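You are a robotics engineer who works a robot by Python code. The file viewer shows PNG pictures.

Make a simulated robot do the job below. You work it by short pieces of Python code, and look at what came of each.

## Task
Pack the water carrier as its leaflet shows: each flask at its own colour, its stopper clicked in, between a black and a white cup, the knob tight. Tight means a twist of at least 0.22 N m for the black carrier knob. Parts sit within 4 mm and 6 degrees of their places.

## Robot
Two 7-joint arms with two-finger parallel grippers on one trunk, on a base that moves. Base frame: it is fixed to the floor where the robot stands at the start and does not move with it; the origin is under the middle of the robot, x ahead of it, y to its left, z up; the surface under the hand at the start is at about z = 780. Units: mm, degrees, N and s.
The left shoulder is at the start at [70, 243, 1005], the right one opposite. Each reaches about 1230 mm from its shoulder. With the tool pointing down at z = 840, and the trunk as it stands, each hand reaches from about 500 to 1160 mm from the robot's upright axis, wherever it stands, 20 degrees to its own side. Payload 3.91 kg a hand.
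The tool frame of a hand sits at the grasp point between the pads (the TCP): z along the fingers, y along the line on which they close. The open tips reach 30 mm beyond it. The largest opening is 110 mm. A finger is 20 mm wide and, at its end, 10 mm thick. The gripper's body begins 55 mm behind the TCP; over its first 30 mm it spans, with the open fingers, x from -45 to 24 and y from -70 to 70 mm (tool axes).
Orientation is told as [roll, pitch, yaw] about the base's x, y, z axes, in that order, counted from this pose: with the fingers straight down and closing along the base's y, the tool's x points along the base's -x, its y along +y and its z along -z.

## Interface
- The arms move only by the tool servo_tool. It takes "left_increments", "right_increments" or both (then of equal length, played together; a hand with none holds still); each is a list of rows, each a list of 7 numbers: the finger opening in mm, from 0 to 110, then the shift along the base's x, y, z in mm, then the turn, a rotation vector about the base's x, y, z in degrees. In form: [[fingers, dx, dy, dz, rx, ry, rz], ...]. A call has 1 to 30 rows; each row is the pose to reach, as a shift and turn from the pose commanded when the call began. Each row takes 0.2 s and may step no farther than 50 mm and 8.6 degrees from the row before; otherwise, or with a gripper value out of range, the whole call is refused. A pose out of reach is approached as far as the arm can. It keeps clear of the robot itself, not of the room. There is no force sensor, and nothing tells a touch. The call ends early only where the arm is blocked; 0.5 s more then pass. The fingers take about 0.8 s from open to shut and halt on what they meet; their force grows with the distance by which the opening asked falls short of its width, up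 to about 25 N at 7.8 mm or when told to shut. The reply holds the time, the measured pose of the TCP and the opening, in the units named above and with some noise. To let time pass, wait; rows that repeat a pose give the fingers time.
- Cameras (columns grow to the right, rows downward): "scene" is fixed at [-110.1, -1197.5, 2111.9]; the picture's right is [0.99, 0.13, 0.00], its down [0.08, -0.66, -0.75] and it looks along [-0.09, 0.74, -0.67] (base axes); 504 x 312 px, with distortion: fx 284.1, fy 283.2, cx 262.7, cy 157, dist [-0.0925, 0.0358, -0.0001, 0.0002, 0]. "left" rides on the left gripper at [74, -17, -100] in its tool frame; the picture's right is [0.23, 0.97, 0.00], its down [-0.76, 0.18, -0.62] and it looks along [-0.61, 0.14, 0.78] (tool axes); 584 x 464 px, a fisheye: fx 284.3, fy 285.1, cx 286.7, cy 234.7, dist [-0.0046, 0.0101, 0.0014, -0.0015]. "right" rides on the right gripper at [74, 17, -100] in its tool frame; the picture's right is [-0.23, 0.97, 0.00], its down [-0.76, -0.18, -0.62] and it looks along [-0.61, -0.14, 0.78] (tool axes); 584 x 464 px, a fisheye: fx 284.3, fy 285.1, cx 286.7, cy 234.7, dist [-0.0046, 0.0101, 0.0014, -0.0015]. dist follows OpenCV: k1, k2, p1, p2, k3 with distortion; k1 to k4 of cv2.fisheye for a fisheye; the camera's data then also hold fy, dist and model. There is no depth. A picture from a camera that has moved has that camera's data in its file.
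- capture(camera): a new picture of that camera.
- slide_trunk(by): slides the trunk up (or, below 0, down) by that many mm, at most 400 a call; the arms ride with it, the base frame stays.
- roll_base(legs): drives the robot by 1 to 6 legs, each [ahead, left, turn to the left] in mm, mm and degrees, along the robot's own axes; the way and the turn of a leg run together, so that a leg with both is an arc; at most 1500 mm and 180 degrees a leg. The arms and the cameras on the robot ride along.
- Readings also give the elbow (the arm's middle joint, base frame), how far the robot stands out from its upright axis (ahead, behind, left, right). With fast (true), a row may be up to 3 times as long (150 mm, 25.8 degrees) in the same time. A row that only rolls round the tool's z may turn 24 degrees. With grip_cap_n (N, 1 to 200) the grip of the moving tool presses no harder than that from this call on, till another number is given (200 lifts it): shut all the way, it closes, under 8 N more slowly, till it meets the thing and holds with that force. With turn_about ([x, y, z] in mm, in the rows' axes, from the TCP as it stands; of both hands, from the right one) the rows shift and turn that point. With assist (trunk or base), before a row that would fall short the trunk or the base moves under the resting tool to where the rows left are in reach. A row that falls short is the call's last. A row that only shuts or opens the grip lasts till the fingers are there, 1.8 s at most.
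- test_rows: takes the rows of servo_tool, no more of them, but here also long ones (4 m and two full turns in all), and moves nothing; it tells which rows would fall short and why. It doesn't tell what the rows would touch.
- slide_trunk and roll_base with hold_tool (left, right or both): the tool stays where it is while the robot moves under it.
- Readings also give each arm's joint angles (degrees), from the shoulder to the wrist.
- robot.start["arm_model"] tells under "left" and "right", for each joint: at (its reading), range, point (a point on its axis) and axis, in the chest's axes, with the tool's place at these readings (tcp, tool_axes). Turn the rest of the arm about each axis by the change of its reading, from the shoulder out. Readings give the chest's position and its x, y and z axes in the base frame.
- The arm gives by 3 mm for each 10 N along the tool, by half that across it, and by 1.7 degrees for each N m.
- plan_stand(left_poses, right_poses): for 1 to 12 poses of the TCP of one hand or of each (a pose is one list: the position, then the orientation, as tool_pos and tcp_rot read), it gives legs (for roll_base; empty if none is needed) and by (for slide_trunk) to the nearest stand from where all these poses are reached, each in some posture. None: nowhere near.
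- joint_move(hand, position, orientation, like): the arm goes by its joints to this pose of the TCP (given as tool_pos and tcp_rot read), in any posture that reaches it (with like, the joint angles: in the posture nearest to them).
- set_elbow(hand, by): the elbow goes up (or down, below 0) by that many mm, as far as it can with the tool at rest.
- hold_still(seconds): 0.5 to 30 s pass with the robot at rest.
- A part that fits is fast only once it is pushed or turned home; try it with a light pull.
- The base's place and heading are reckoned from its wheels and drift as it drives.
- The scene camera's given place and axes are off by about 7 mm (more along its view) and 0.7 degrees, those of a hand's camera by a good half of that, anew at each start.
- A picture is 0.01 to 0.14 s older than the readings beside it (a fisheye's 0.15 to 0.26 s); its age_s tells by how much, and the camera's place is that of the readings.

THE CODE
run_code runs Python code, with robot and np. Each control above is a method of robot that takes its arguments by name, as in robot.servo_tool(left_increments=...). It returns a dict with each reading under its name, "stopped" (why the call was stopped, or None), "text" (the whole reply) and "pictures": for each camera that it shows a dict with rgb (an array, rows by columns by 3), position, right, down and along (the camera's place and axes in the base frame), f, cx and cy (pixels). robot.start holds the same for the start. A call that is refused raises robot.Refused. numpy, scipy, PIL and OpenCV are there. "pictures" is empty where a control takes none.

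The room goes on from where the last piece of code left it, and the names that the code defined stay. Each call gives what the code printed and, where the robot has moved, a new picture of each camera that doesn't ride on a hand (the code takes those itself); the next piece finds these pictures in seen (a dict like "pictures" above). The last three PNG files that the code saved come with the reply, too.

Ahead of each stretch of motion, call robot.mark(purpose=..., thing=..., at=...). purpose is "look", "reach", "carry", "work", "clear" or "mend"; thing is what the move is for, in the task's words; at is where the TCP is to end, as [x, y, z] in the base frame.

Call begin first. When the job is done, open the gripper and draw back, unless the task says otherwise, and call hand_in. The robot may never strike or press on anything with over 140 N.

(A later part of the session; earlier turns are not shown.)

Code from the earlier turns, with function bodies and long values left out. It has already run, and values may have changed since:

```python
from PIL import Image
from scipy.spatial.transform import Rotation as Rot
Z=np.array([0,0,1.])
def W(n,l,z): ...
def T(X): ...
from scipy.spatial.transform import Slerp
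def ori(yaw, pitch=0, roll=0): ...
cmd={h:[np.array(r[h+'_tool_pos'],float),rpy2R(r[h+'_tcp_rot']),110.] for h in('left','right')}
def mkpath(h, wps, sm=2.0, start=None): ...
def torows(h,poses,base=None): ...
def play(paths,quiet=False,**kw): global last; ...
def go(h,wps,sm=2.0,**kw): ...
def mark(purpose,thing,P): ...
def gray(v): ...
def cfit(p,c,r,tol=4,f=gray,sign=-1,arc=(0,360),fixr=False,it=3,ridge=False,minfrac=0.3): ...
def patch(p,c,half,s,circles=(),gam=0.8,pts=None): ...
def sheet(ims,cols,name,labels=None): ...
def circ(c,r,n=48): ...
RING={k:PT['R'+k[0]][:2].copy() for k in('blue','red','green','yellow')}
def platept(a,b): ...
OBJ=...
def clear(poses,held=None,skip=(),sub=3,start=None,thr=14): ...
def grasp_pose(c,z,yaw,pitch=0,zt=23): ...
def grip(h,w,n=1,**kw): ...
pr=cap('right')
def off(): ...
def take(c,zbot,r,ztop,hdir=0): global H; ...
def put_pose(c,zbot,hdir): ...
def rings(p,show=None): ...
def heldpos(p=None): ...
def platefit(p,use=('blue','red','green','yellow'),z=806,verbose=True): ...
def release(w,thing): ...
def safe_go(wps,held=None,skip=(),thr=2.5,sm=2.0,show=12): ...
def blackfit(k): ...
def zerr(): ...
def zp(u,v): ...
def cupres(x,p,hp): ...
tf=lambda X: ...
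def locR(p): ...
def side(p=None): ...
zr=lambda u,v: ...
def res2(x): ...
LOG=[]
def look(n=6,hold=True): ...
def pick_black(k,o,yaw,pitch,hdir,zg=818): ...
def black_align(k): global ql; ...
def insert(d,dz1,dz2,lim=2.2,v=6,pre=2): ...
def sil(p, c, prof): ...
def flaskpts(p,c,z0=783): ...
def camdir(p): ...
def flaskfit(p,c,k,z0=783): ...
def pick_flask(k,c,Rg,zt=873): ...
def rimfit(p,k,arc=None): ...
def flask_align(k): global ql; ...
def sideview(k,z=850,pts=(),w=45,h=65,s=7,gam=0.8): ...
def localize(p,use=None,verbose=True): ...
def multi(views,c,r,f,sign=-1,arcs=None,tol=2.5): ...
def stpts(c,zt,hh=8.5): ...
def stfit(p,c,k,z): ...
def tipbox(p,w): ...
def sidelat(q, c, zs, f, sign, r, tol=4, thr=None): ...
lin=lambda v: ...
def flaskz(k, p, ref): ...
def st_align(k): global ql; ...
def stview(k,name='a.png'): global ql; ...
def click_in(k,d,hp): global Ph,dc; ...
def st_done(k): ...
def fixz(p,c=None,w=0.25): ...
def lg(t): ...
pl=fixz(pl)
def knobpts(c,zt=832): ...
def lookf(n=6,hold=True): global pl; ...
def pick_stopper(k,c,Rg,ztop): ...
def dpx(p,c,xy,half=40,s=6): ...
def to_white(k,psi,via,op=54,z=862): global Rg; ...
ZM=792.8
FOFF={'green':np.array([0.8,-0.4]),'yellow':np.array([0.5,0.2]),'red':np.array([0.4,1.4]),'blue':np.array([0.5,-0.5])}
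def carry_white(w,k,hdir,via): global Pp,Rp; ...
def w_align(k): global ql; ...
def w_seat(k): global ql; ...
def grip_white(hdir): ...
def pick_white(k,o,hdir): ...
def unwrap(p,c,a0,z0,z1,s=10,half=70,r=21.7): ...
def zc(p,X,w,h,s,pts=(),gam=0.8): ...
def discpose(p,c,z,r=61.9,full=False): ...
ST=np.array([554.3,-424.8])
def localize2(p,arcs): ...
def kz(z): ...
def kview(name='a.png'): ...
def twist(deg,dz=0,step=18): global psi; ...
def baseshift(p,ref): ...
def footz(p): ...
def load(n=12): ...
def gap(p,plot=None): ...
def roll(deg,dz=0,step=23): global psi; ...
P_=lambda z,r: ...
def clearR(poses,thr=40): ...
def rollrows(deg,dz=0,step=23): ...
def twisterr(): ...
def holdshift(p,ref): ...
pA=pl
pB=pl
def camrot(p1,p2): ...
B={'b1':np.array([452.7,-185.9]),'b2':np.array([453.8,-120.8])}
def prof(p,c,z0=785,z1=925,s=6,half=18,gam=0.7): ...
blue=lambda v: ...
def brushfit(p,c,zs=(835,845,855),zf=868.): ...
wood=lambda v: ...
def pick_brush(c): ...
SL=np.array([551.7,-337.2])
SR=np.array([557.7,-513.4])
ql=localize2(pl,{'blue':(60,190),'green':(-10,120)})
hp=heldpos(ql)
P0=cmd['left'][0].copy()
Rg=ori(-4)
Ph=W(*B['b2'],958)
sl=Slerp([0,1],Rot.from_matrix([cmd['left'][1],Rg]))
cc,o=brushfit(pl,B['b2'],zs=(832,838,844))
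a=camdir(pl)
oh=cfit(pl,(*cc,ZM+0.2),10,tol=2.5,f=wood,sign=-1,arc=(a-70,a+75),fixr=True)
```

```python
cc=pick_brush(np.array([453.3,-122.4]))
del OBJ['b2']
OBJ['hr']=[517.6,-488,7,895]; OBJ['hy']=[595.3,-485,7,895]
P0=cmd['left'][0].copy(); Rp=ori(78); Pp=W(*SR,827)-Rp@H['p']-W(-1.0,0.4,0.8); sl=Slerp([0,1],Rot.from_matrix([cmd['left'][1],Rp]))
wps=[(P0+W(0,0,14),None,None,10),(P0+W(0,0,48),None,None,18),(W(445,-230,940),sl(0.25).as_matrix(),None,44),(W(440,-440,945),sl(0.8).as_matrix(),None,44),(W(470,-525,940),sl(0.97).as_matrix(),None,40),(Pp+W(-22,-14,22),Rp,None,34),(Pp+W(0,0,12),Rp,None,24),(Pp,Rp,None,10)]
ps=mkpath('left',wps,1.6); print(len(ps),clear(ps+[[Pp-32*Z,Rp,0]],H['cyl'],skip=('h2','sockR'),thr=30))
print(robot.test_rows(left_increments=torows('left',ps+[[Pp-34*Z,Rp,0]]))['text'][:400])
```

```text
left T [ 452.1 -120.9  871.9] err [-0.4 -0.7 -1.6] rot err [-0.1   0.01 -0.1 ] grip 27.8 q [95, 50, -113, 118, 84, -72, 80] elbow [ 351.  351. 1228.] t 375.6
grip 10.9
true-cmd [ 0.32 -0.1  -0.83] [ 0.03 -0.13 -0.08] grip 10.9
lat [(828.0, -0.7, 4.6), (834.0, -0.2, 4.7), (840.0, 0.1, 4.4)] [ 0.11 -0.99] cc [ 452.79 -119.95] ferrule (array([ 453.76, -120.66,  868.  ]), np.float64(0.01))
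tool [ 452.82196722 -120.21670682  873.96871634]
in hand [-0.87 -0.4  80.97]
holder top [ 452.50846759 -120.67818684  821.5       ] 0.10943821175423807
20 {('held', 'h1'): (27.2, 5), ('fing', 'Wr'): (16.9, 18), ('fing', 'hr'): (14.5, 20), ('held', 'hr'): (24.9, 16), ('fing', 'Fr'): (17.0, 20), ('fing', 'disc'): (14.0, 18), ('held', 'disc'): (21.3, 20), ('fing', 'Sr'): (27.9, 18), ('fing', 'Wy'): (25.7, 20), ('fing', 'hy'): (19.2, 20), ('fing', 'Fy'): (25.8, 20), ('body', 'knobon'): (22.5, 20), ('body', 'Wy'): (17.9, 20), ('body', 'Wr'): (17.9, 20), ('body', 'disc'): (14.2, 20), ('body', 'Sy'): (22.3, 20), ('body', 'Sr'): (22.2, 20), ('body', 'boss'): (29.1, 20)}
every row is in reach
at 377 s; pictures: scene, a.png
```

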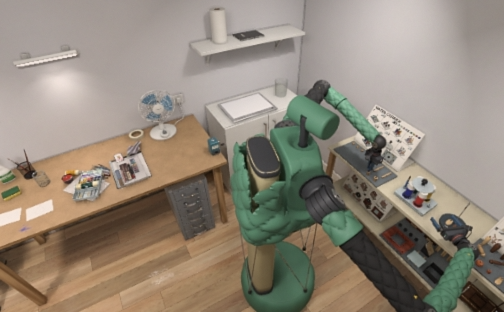

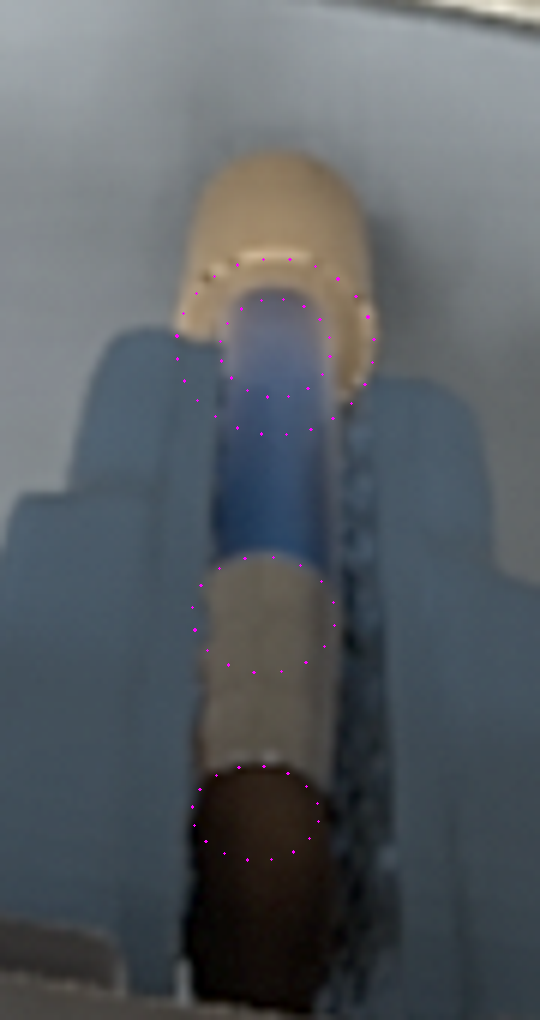

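```python
mark('carry','brush',Pp-32*Z)
play({'left':ps})
lookf(10); ql=localize2(pl,{'yellow':(-120,10),'red':(-190,-60)}); hp=heldpos(ql); print('held',hp)
os_=cfit(ql,(*SR,821),6.4,tol=2.5,sign=1,arc=(-170,-20)); print(os_['c'],os_['r'],os_['mad'])
qs=localize2(pr,{'red':(-190,-60),'yellow':(-170,-60)})
print(sidelat(qs,SR,np.array([830.,835,840,850,860]),blue,1,5.5,tol=4)); print(sidelat(qs,SR,np.array([821.]),gray,-1,6.3,tol=2.5))
sheet([zc(ql,(*SR,826),35,35,12,circ(hp,5.5,20)+circ([*SR,821],6.3,20)+circ([*SR,821],10,24),0.8),zc(qs,(*SR,835),30,35,12,circ(hp,5.5,20)+circ([*SR,821],6.3,20)+circ([*SR,821],10,24),0.8)],2,'a.png')
```

```text
left T [ 557.2 -515.   907.2] err [-0.9 -0.5  0. ] rot err [-0.12 -0.08  0.1 ] grip 10.9 q [92, 8, -104, 73, 96, -77, 158] elbow [ 423.  -34. 1214.] t 381.7
true-cmd [-0.56 -0.01  0.26] [0.02 0.06 0.21] grip 10.9
 localize [('y', 25), ('r', 26)] [-0.11  0.81 -0.05] [ 0.01 -0.05  0.28] mad 0.06 tool-cmd [-0.96  0.82  0.7 ]
held [ 557.76480636 -512.94364772  826.90046096]
[ 557.15758747 -512.06519072  821.        ] 6.824222523511216 0.012363925900497286
 localize [('r', 26)] [0.14 1.98 0.88] [ 0.07 -0.01  0.03] mad 0.06 tool-cmd [-111.81 -136.01   -4.82]
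([(np.float64(830.0), np.float64(1.15), np.float64(6.05)), (np.float64(835.0), np.float64(1.15), np.float64(5.45)), (np.float64(840.0), np.float64(1.3), np.float64(5.5)), (np.float64(850.0), np.float64(1.35), np.float64(5.95)), (np.float64(860.0), np.float64(1.15), np.float64(5.95))], array([ 0.85819723, -0.51332009]))
([(np.float64(821.0), np.float64(-0.35), np.float64(5.75))], array([ 0.85819723, -0.51332009]))
at 382 s; pictures: scene, a.png
```

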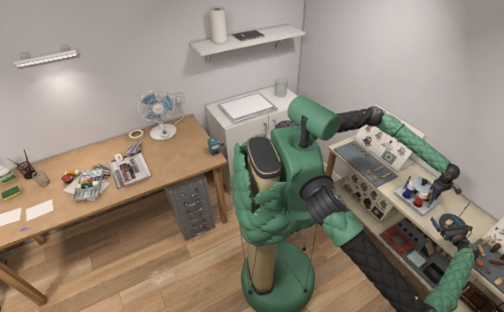

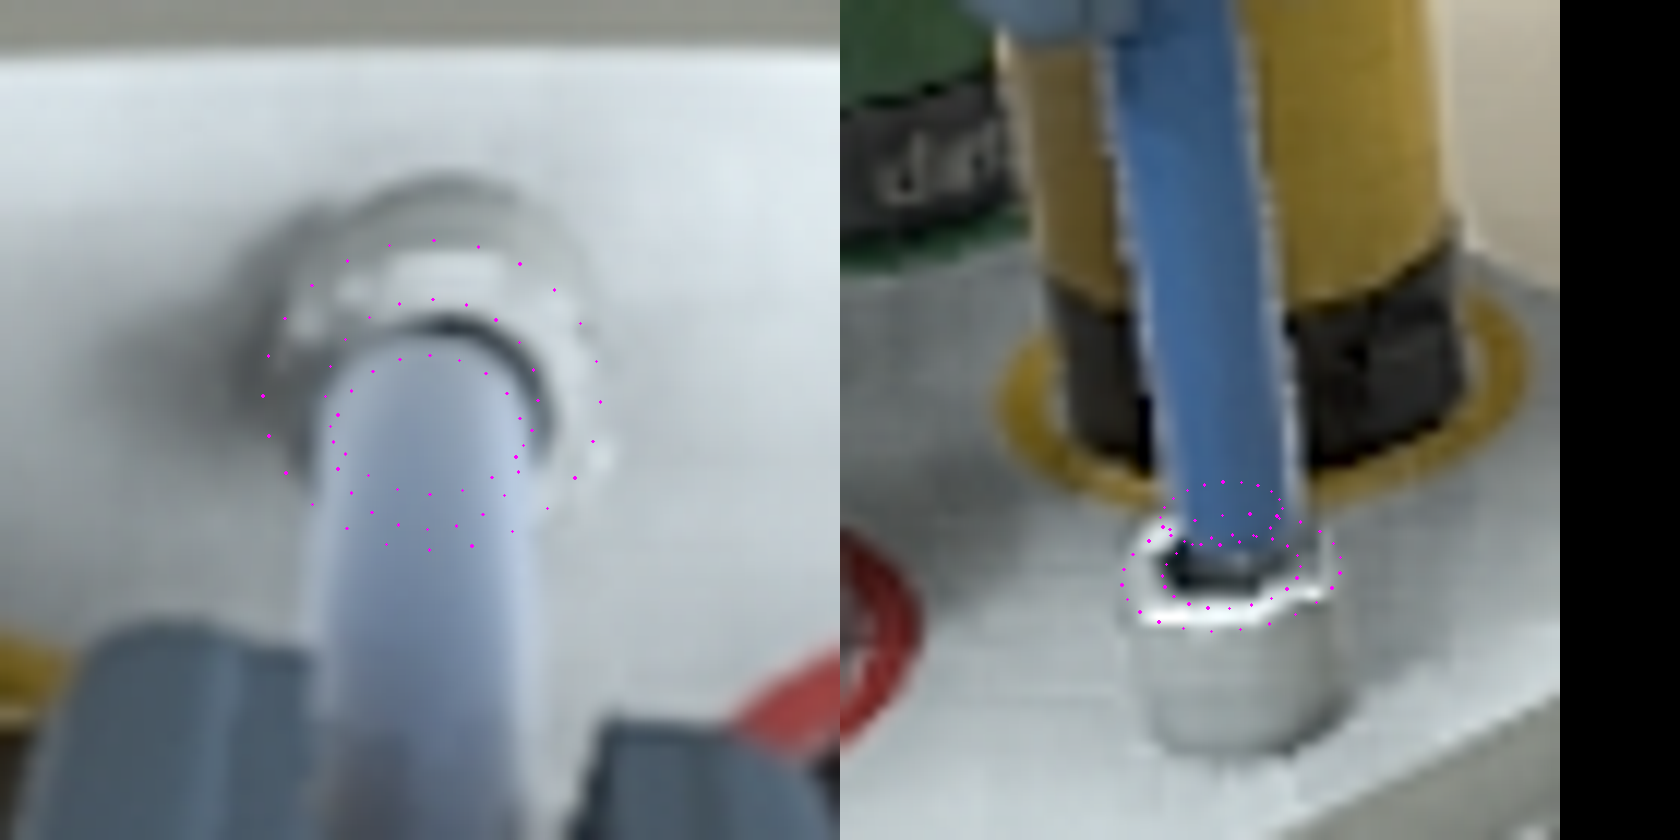

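```python
insert([-0.65,1.8],10.5,34.3,v=6,pre=1.2,lim=2.4)
print('zerr',zerr())
look(8); ql=localize2(pl,{'yellow':(-120,10),'red':(-190,-60)}); hp=heldpos(ql); print('held',hp)
sheet([zc(ql,(*SR,840),45,50,8,circ([*hp[:2],821],5.6,20)+circ([*SR,821],10,24)+circ(hp+[0,0,75],5.6,20),0.8),zc(side(),(*SR,850),50,50,8,(),0.8)],2,'a.png')
```

```text
left T [ 558.1 -513.2  896.3] err [ 0.7 -0.4 -0.4] rot err [-0.1   0.02  0.2 ] grip 10.9 q [91, 8, -104, 73, 95, -76, 158] elbow [ 426.  -34. 1208.] t 383.1
left T [ 556.3 -513.8  873.6] err [-1.2 -1.   0.7] rot err [-0.12 -0.08  0.2 ] grip 10.9 q [90, 8, -106, 73, 95, -75, 158] elbow [ 425.  -35. 1201.] t 384.4
zerr 0.7303850963894547
true-cmd [-0.98 -0.74  2.12] [-0.01  0.02  0.19] grip 10.9
 localize [('y', 25), ('r', 26)] [-0.37  1.01 -0.02] [ 0.01 -0.05  0.28] mad 0.07 tool-cmd [-1.63  0.29  2.12]
held [ 556.4615946  -511.7052296   794.01744381]
at 385 s; pictures: scene, a.png
```

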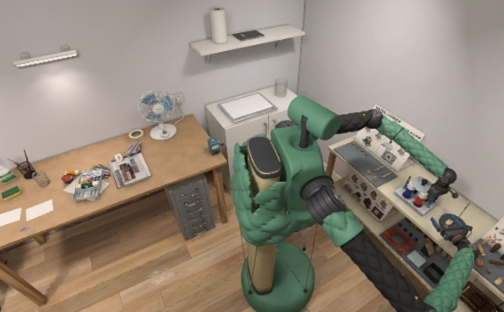

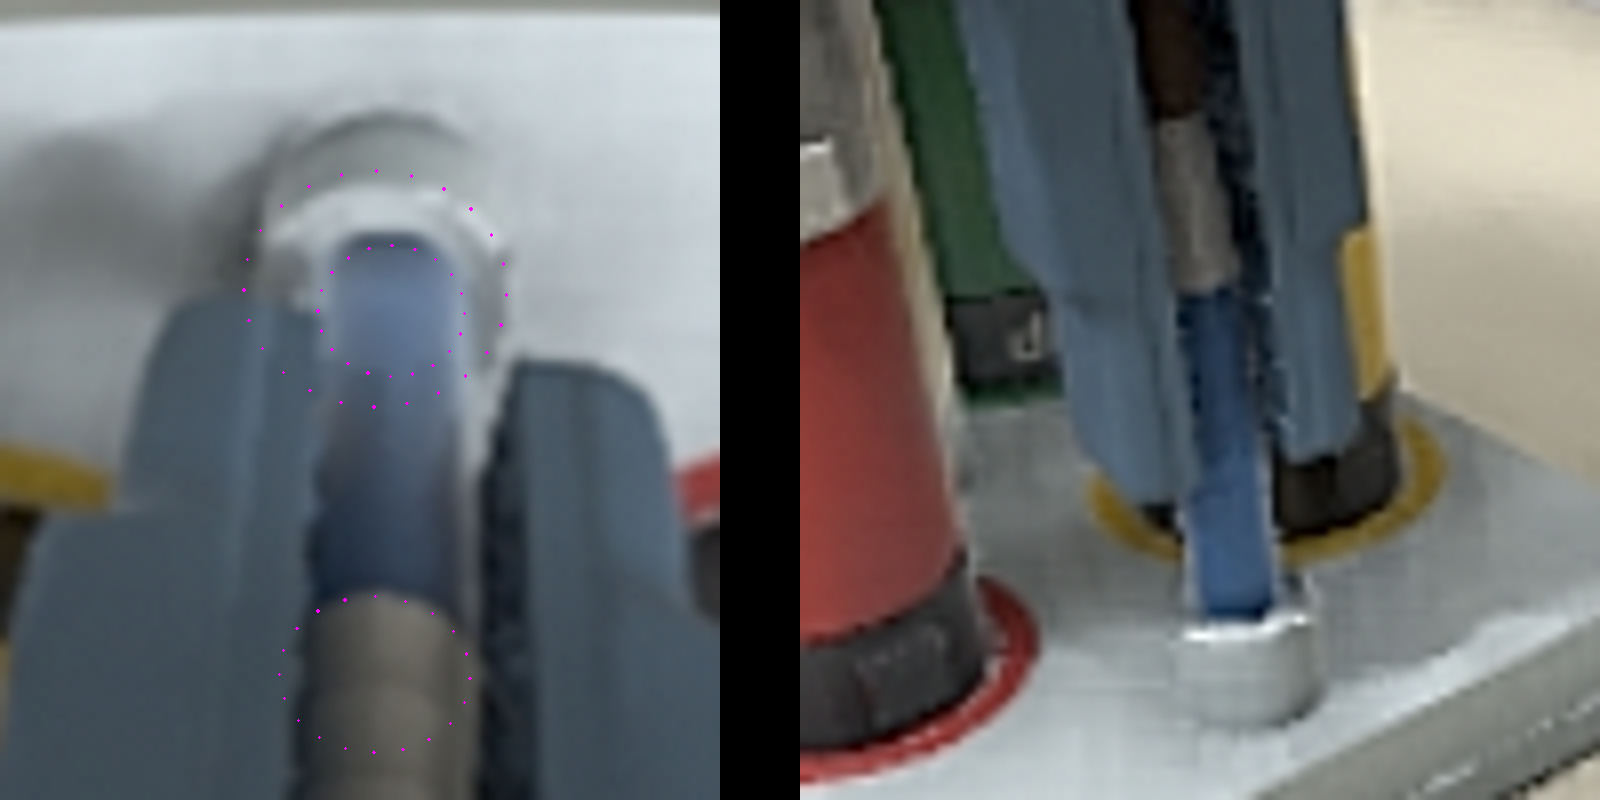

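```python
P0=cmd['left'][0].copy(); Pe=W(440,-440,1060)
mark('clear','brush',Pe); grip('left',28); OBJ['bR']=[556.8,-512.3,5.7,921]
safe_go([(P0+W(0,0,20),None,None,18),(P0+W(0,0,100),None,28,34),(P0+W(-35,0,150),None,60),(Pe,ori(50),110,36)],sm=1.6)
lookf(10)
sheet([zc(pl,(*ST,860),115,115,4,(),0.9),zc(pr,(*ST,875),115,115,4,(),0.85)],2,'a.png')
Image.fromarray(pl['rgb']).resize((1168,928)).save('b.png')
```

```text
grip 28.1
10 rows {('body', 'bR'): (8.7, 0), ('fing', 'Fr'): (10.1, 0), ('fing', 'Wr'): (10.0, 0), ('fing', 'hr'): (5.2, 1), ('fing', 'bR'): (7.5, 0)}
left T [ 439.9 -440.9 1059.9] err [-0.1 -0.9 -0.1] rot err [ 0.23 -0.19 -0.  ] grip 110.0 q [102, 19, -99, 98, 100, -84, 144] elbow [ 428.   66. 1306.] t 388.0
true-cmd [-0.52 -0.44  1.39] [ 0.27 -0.12  0.24] grip 110.0
at 388 s; pictures: scene, a.png, b.png
```

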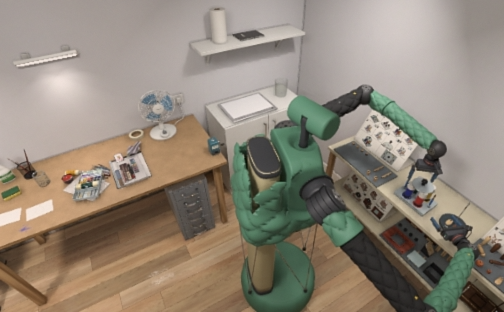

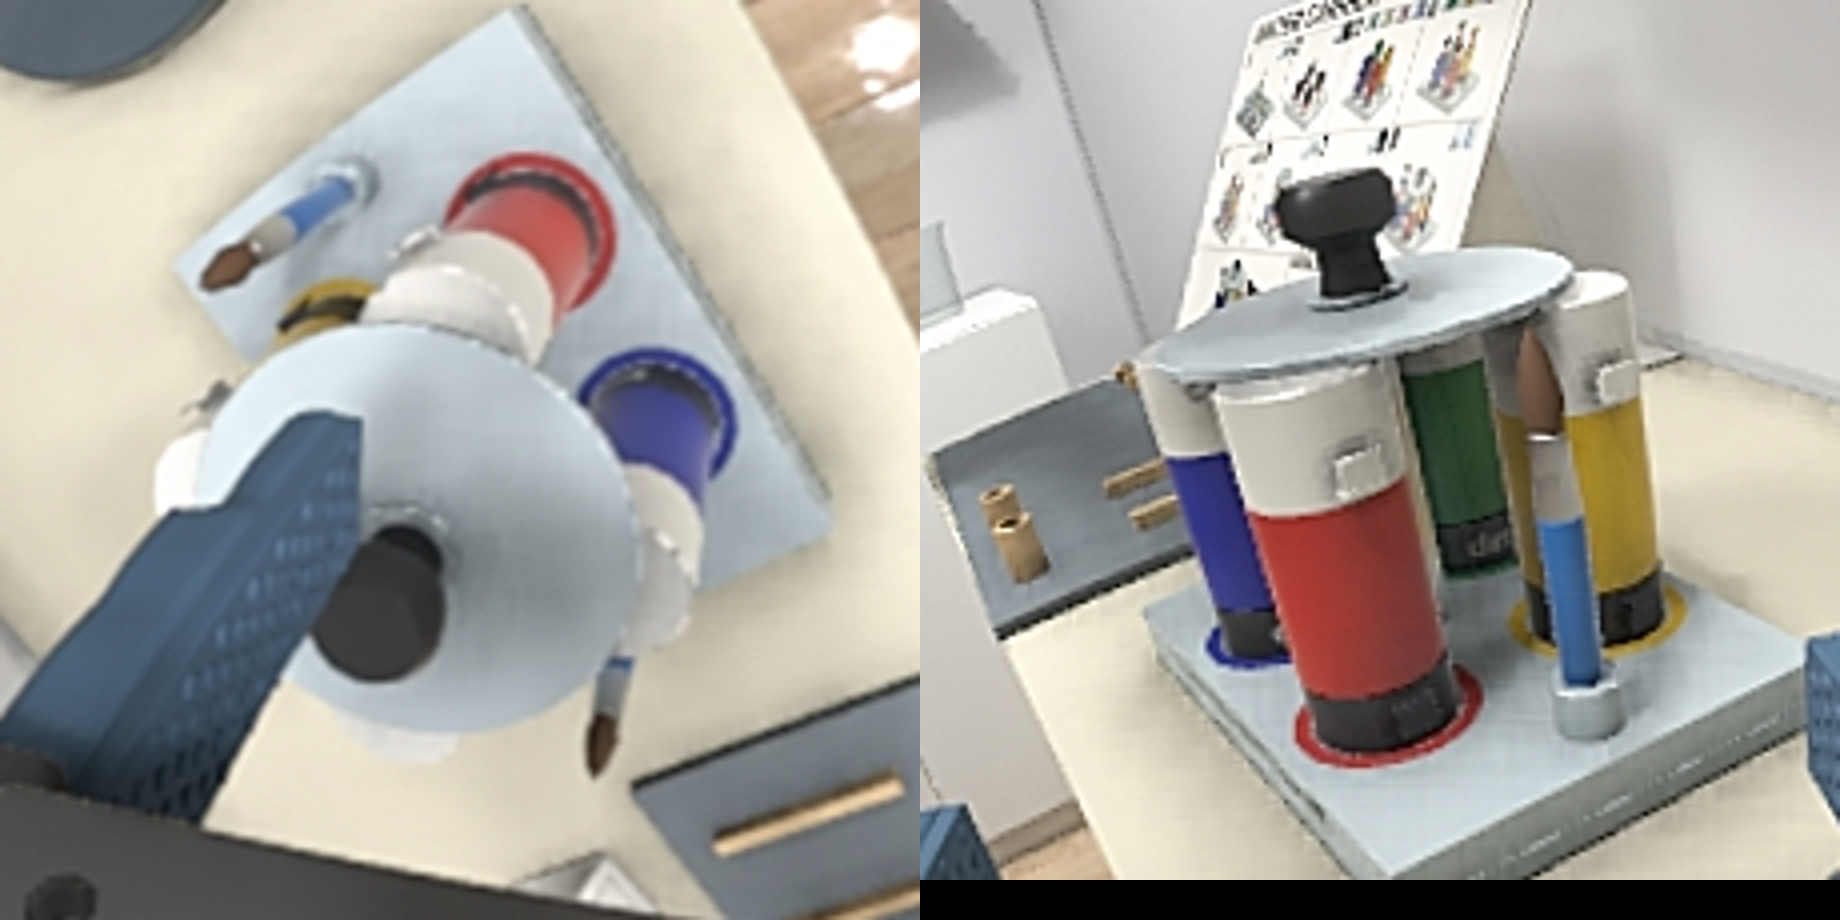

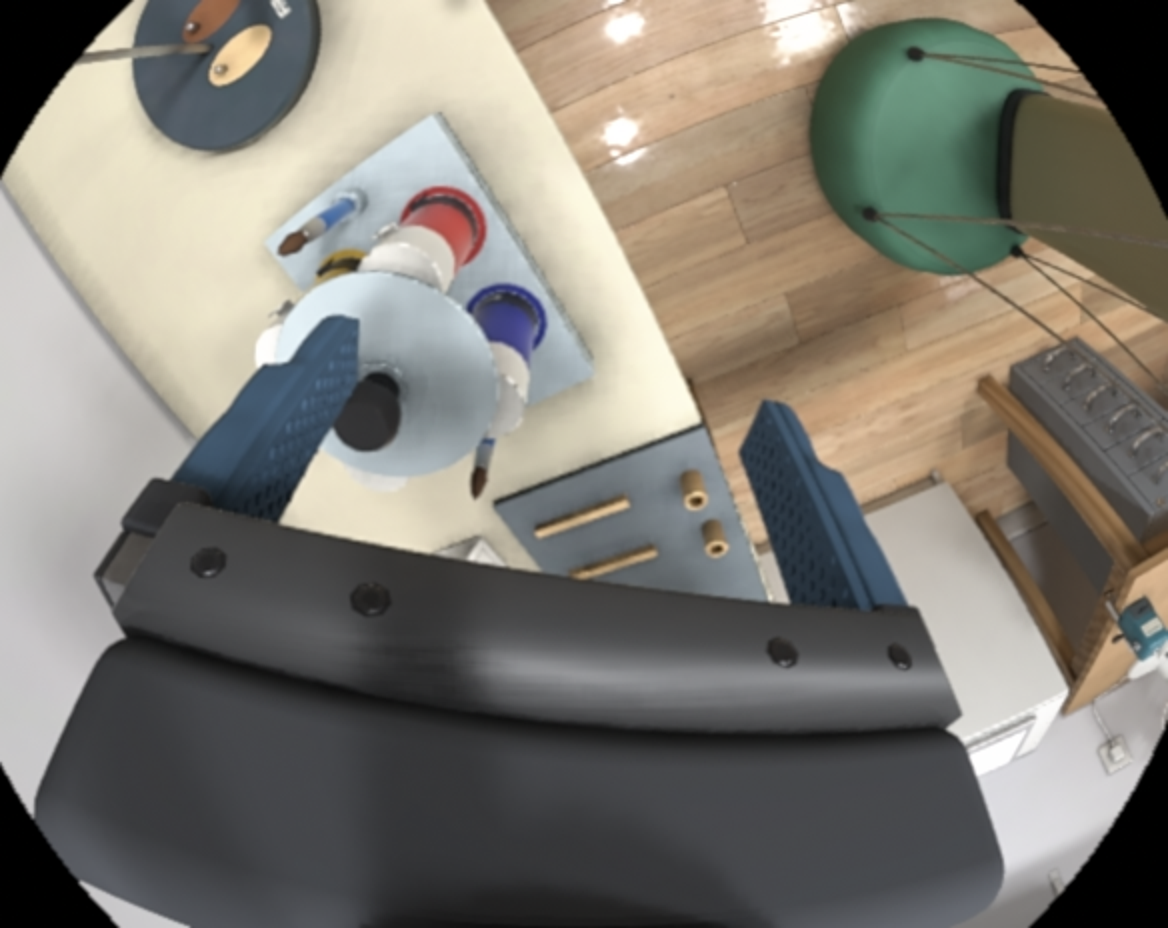

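```python
def byt(t): return min(LOG,key=lambda e:abs(e['t']-t))
qa=localize2(byt(365)['l'],{'blue':(60,190),'green':(-10,120)}); qb=localize2(byt(382)['l'],{'yellow':(-120,10),'red':(-190,-60)})
ims=[];lab=[]
for q_,k,a0 in ((qa,'blue',92),(qa,'green',92),(qb,'red',-88),(qb,'yellow',-88)):
    ims.append(unwrap(q_,RING[k]+FOFF[k]*0.5,a0,805,900,s=6,half=40,r=26.2)); lab.append(k)
sheet(ims,4,'a.png',lab)
qe=localize2(pl,{'red':(-200,-90),'blue':(100,230)}); qs=localize2(pr,{'red':(-190,-60)})
pts=[W(557.2,-512.3,z) for z in range(821,922,10)]+[W(551.4,-338,z) for z in range(821,922,10)]
sheet([zc(qe,(*ST,880),95,95,5,pts,0.9),zc(qs,(*ST,890),60,85,6,pts+circ([*ST,920],10.3,20),0.85)],2,'b.png')
```

```text
localize [('b', 23), ('g', 24)] [-0.94 -0.97  0.22] [-0.02  0.07  0.25] mad 0.13 tool-cmd [ 110.75  102.01 -150.7 ]
 localize [('y', 25), ('r', 26)] [-0.03  0.81  0.3 ] [ 0.02 -0.04  0.22] mad 0.07 tool-cmd [ 117.3   -73.73 -152.24]
 localize [('r', 22), ('b', 24)] [-0.46  1.44  0.3 ] [0.02 0.   0.37] mad 0.11 tool-cmd [-1.41  1.28  1.34]
 localize [('r', 26)] [0.13 1.9  0.81] [ 0.07 -0.01  0.03] mad 0.14 tool-cmd [   6.34 -210.45 -157.64]
at 388 s; pictures: a.png, b.png
```

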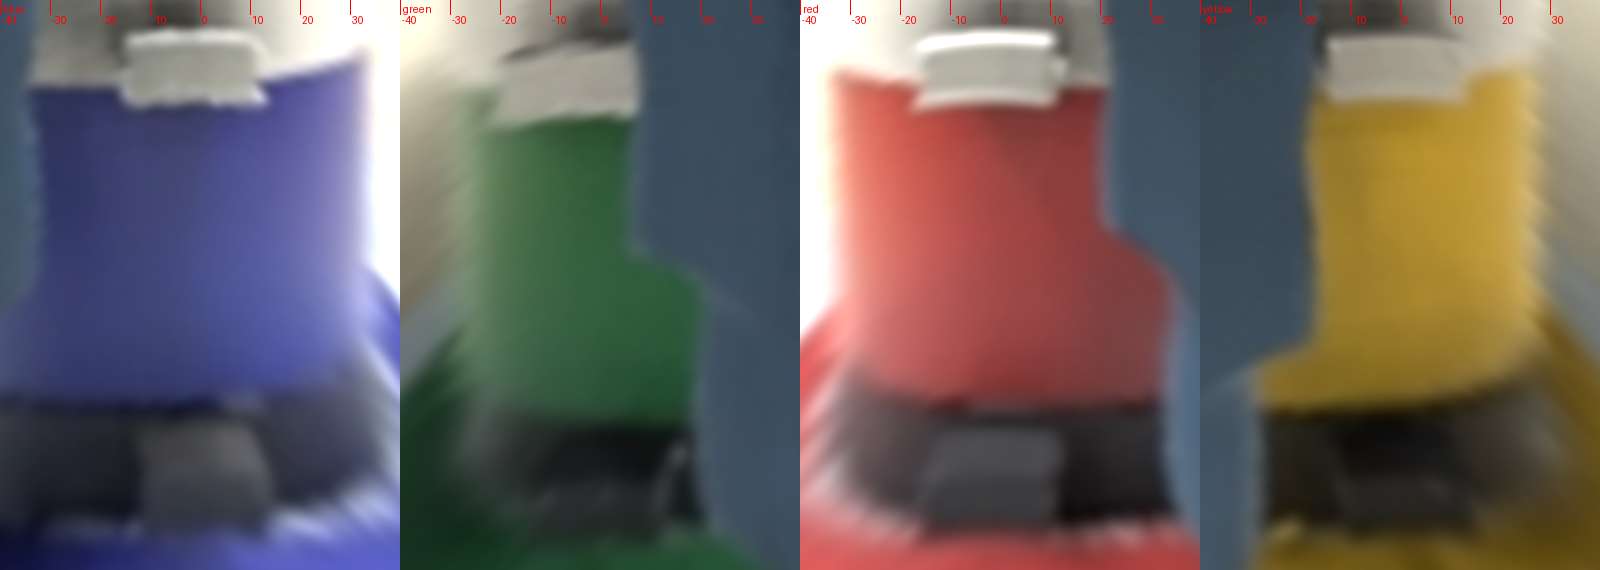

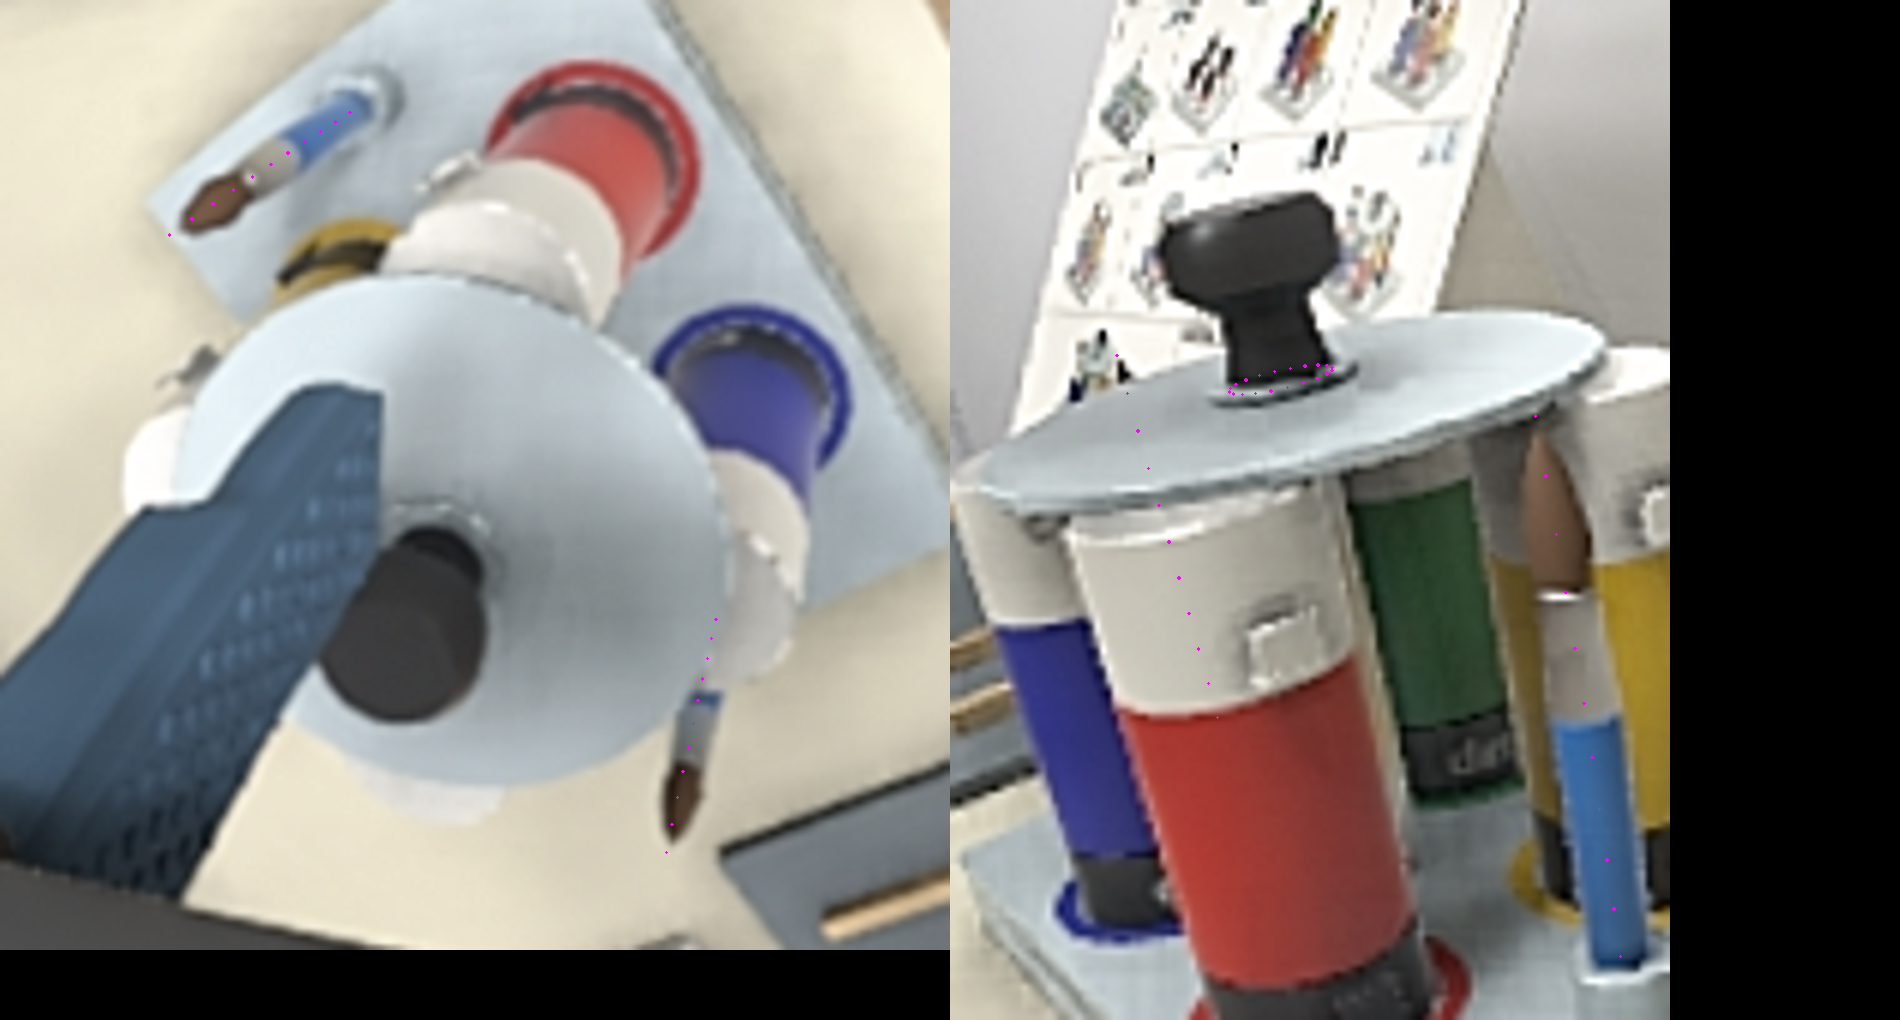

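```python
ims=[];lab=[]
for nm,p in (('A',pA),('B',pB),('368',byt(368)['l']),('374',byt(374)['l']),('307',byt(307)['l']),('294',byt(294)['l'])):
    try: q_=localize2(p,{'blue':(60,190),'green':(30,130)}) if nm not in('374','294') else p
    except Exception as ex: q_=p
    print(nm,T(q_['position']).round())
    ims.append(patch(q_,(591.7,-370,892.5),34,9,[((*RING['green'],892.5),21.7),((*RING['green'],892.5),26.2)],0.8)); lab.append(nm)
    if nm=='A': qA=q_
    if nm=='B': qB=q_
sheet(ims,3,'a.png',lab)
```

```text
localize [('b', 20), ('g', 14)] [ 0.73 -0.14 -0.45] [-0.   -0.01  0.27] mad 0.17 tool-cmd [115.54  13.63 -99.93]
A [ 531. -353. 1063.]
 localize [('b', 14), ('g', 12)] [ 0.27  0.34 -1.08] [ 0.01 -0.01  0.23] mad 0.15 tool-cmd [114.89  14.38 -99.35]
B [ 564. -349. 1063.]
 localize [('b', 20), ('g', 16)] [-1.31  1.92  0.38] [0.01 0.06 0.18] mad 0.1 tool-cmd [ 111.96  101.3  -183.37]
368 [ 535. -264.  980.]
374 [ 377. -131. 1061.]
 localize [('b', 16), ('g', 11)] [0.18 0.81 0.12] [ 0.01 -0.01  0.2 ] mad 0.16 tool-cmd [114.52  16.61 -90.59]
307 [ 507. -364. 1073.]
294 [533. -83. 969.]
at 388 s; pictures: a.png
```

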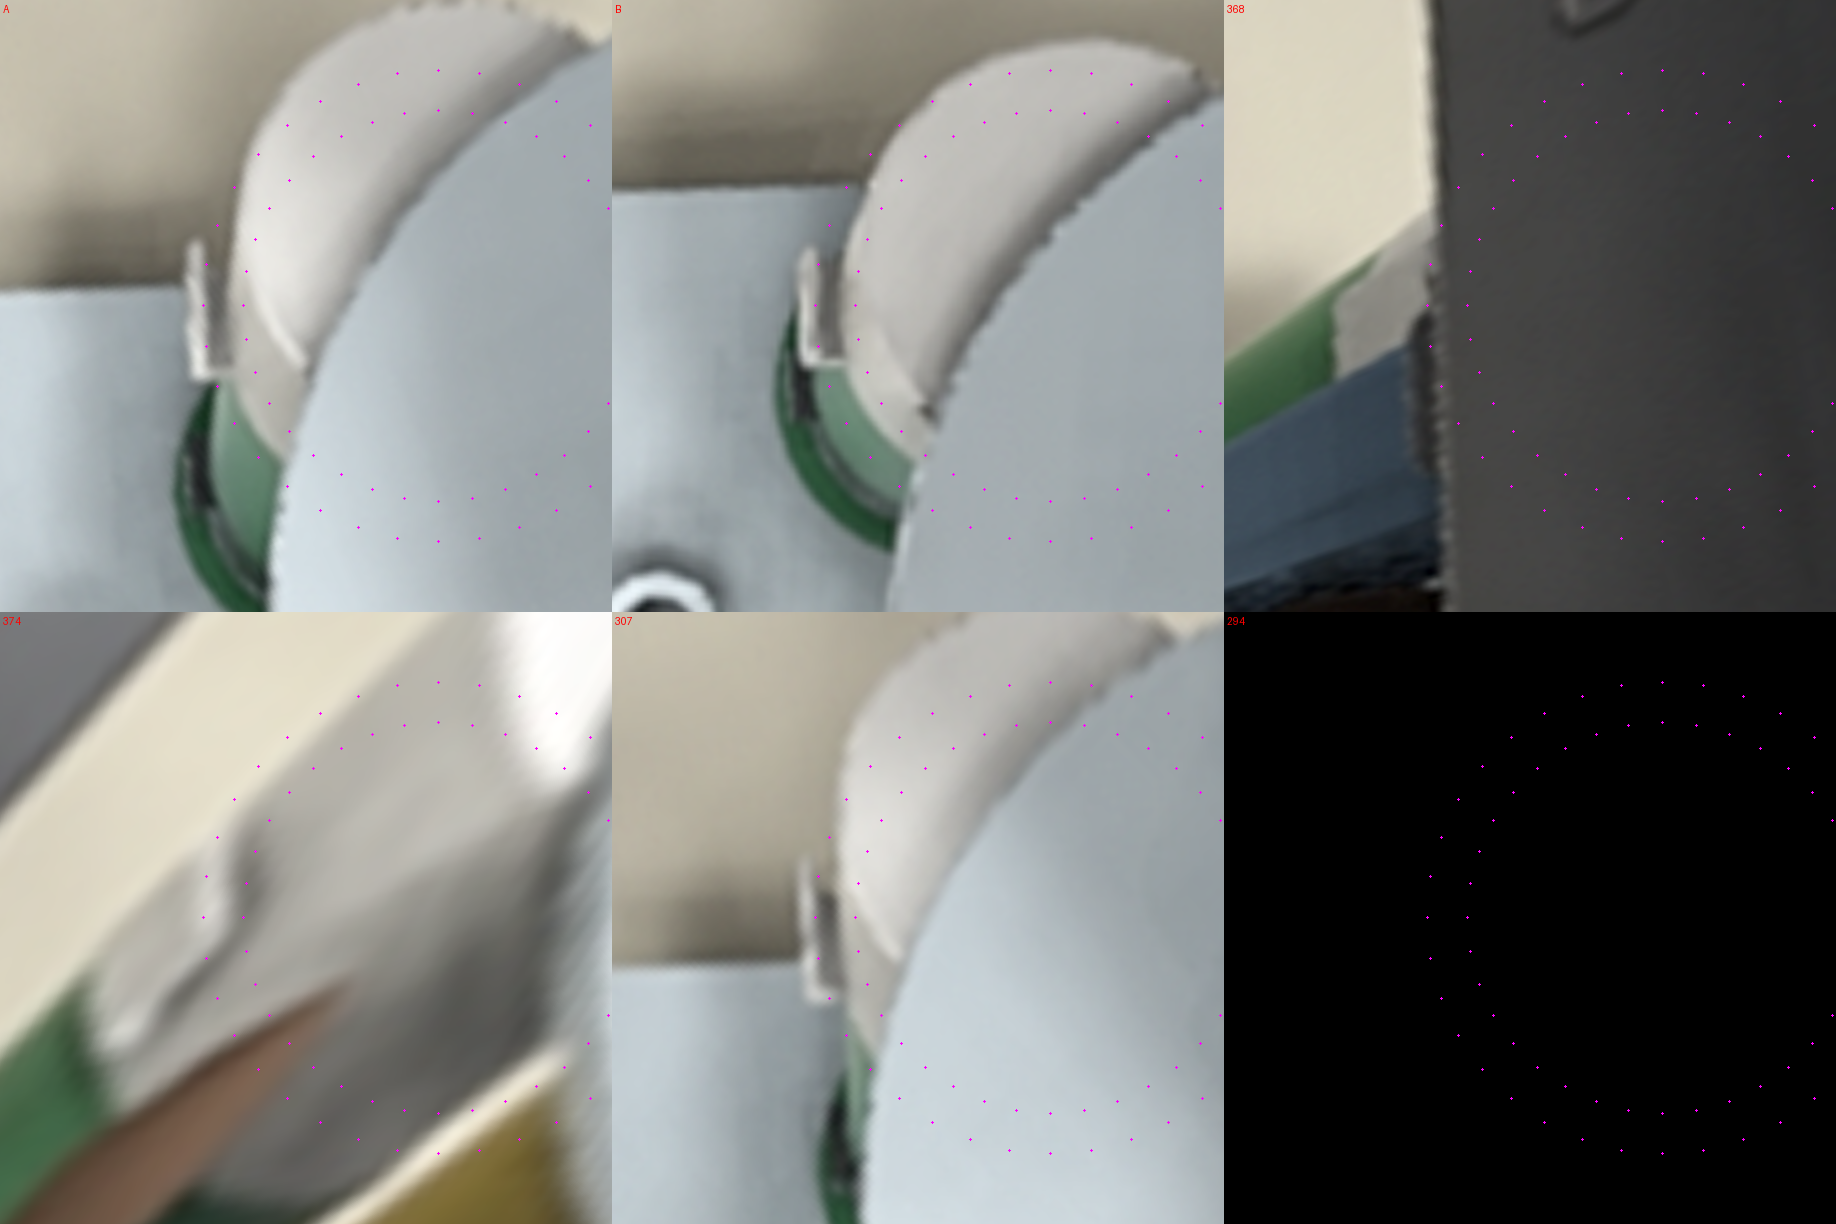

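Request:
hand_in()

```text
Handed in.
```

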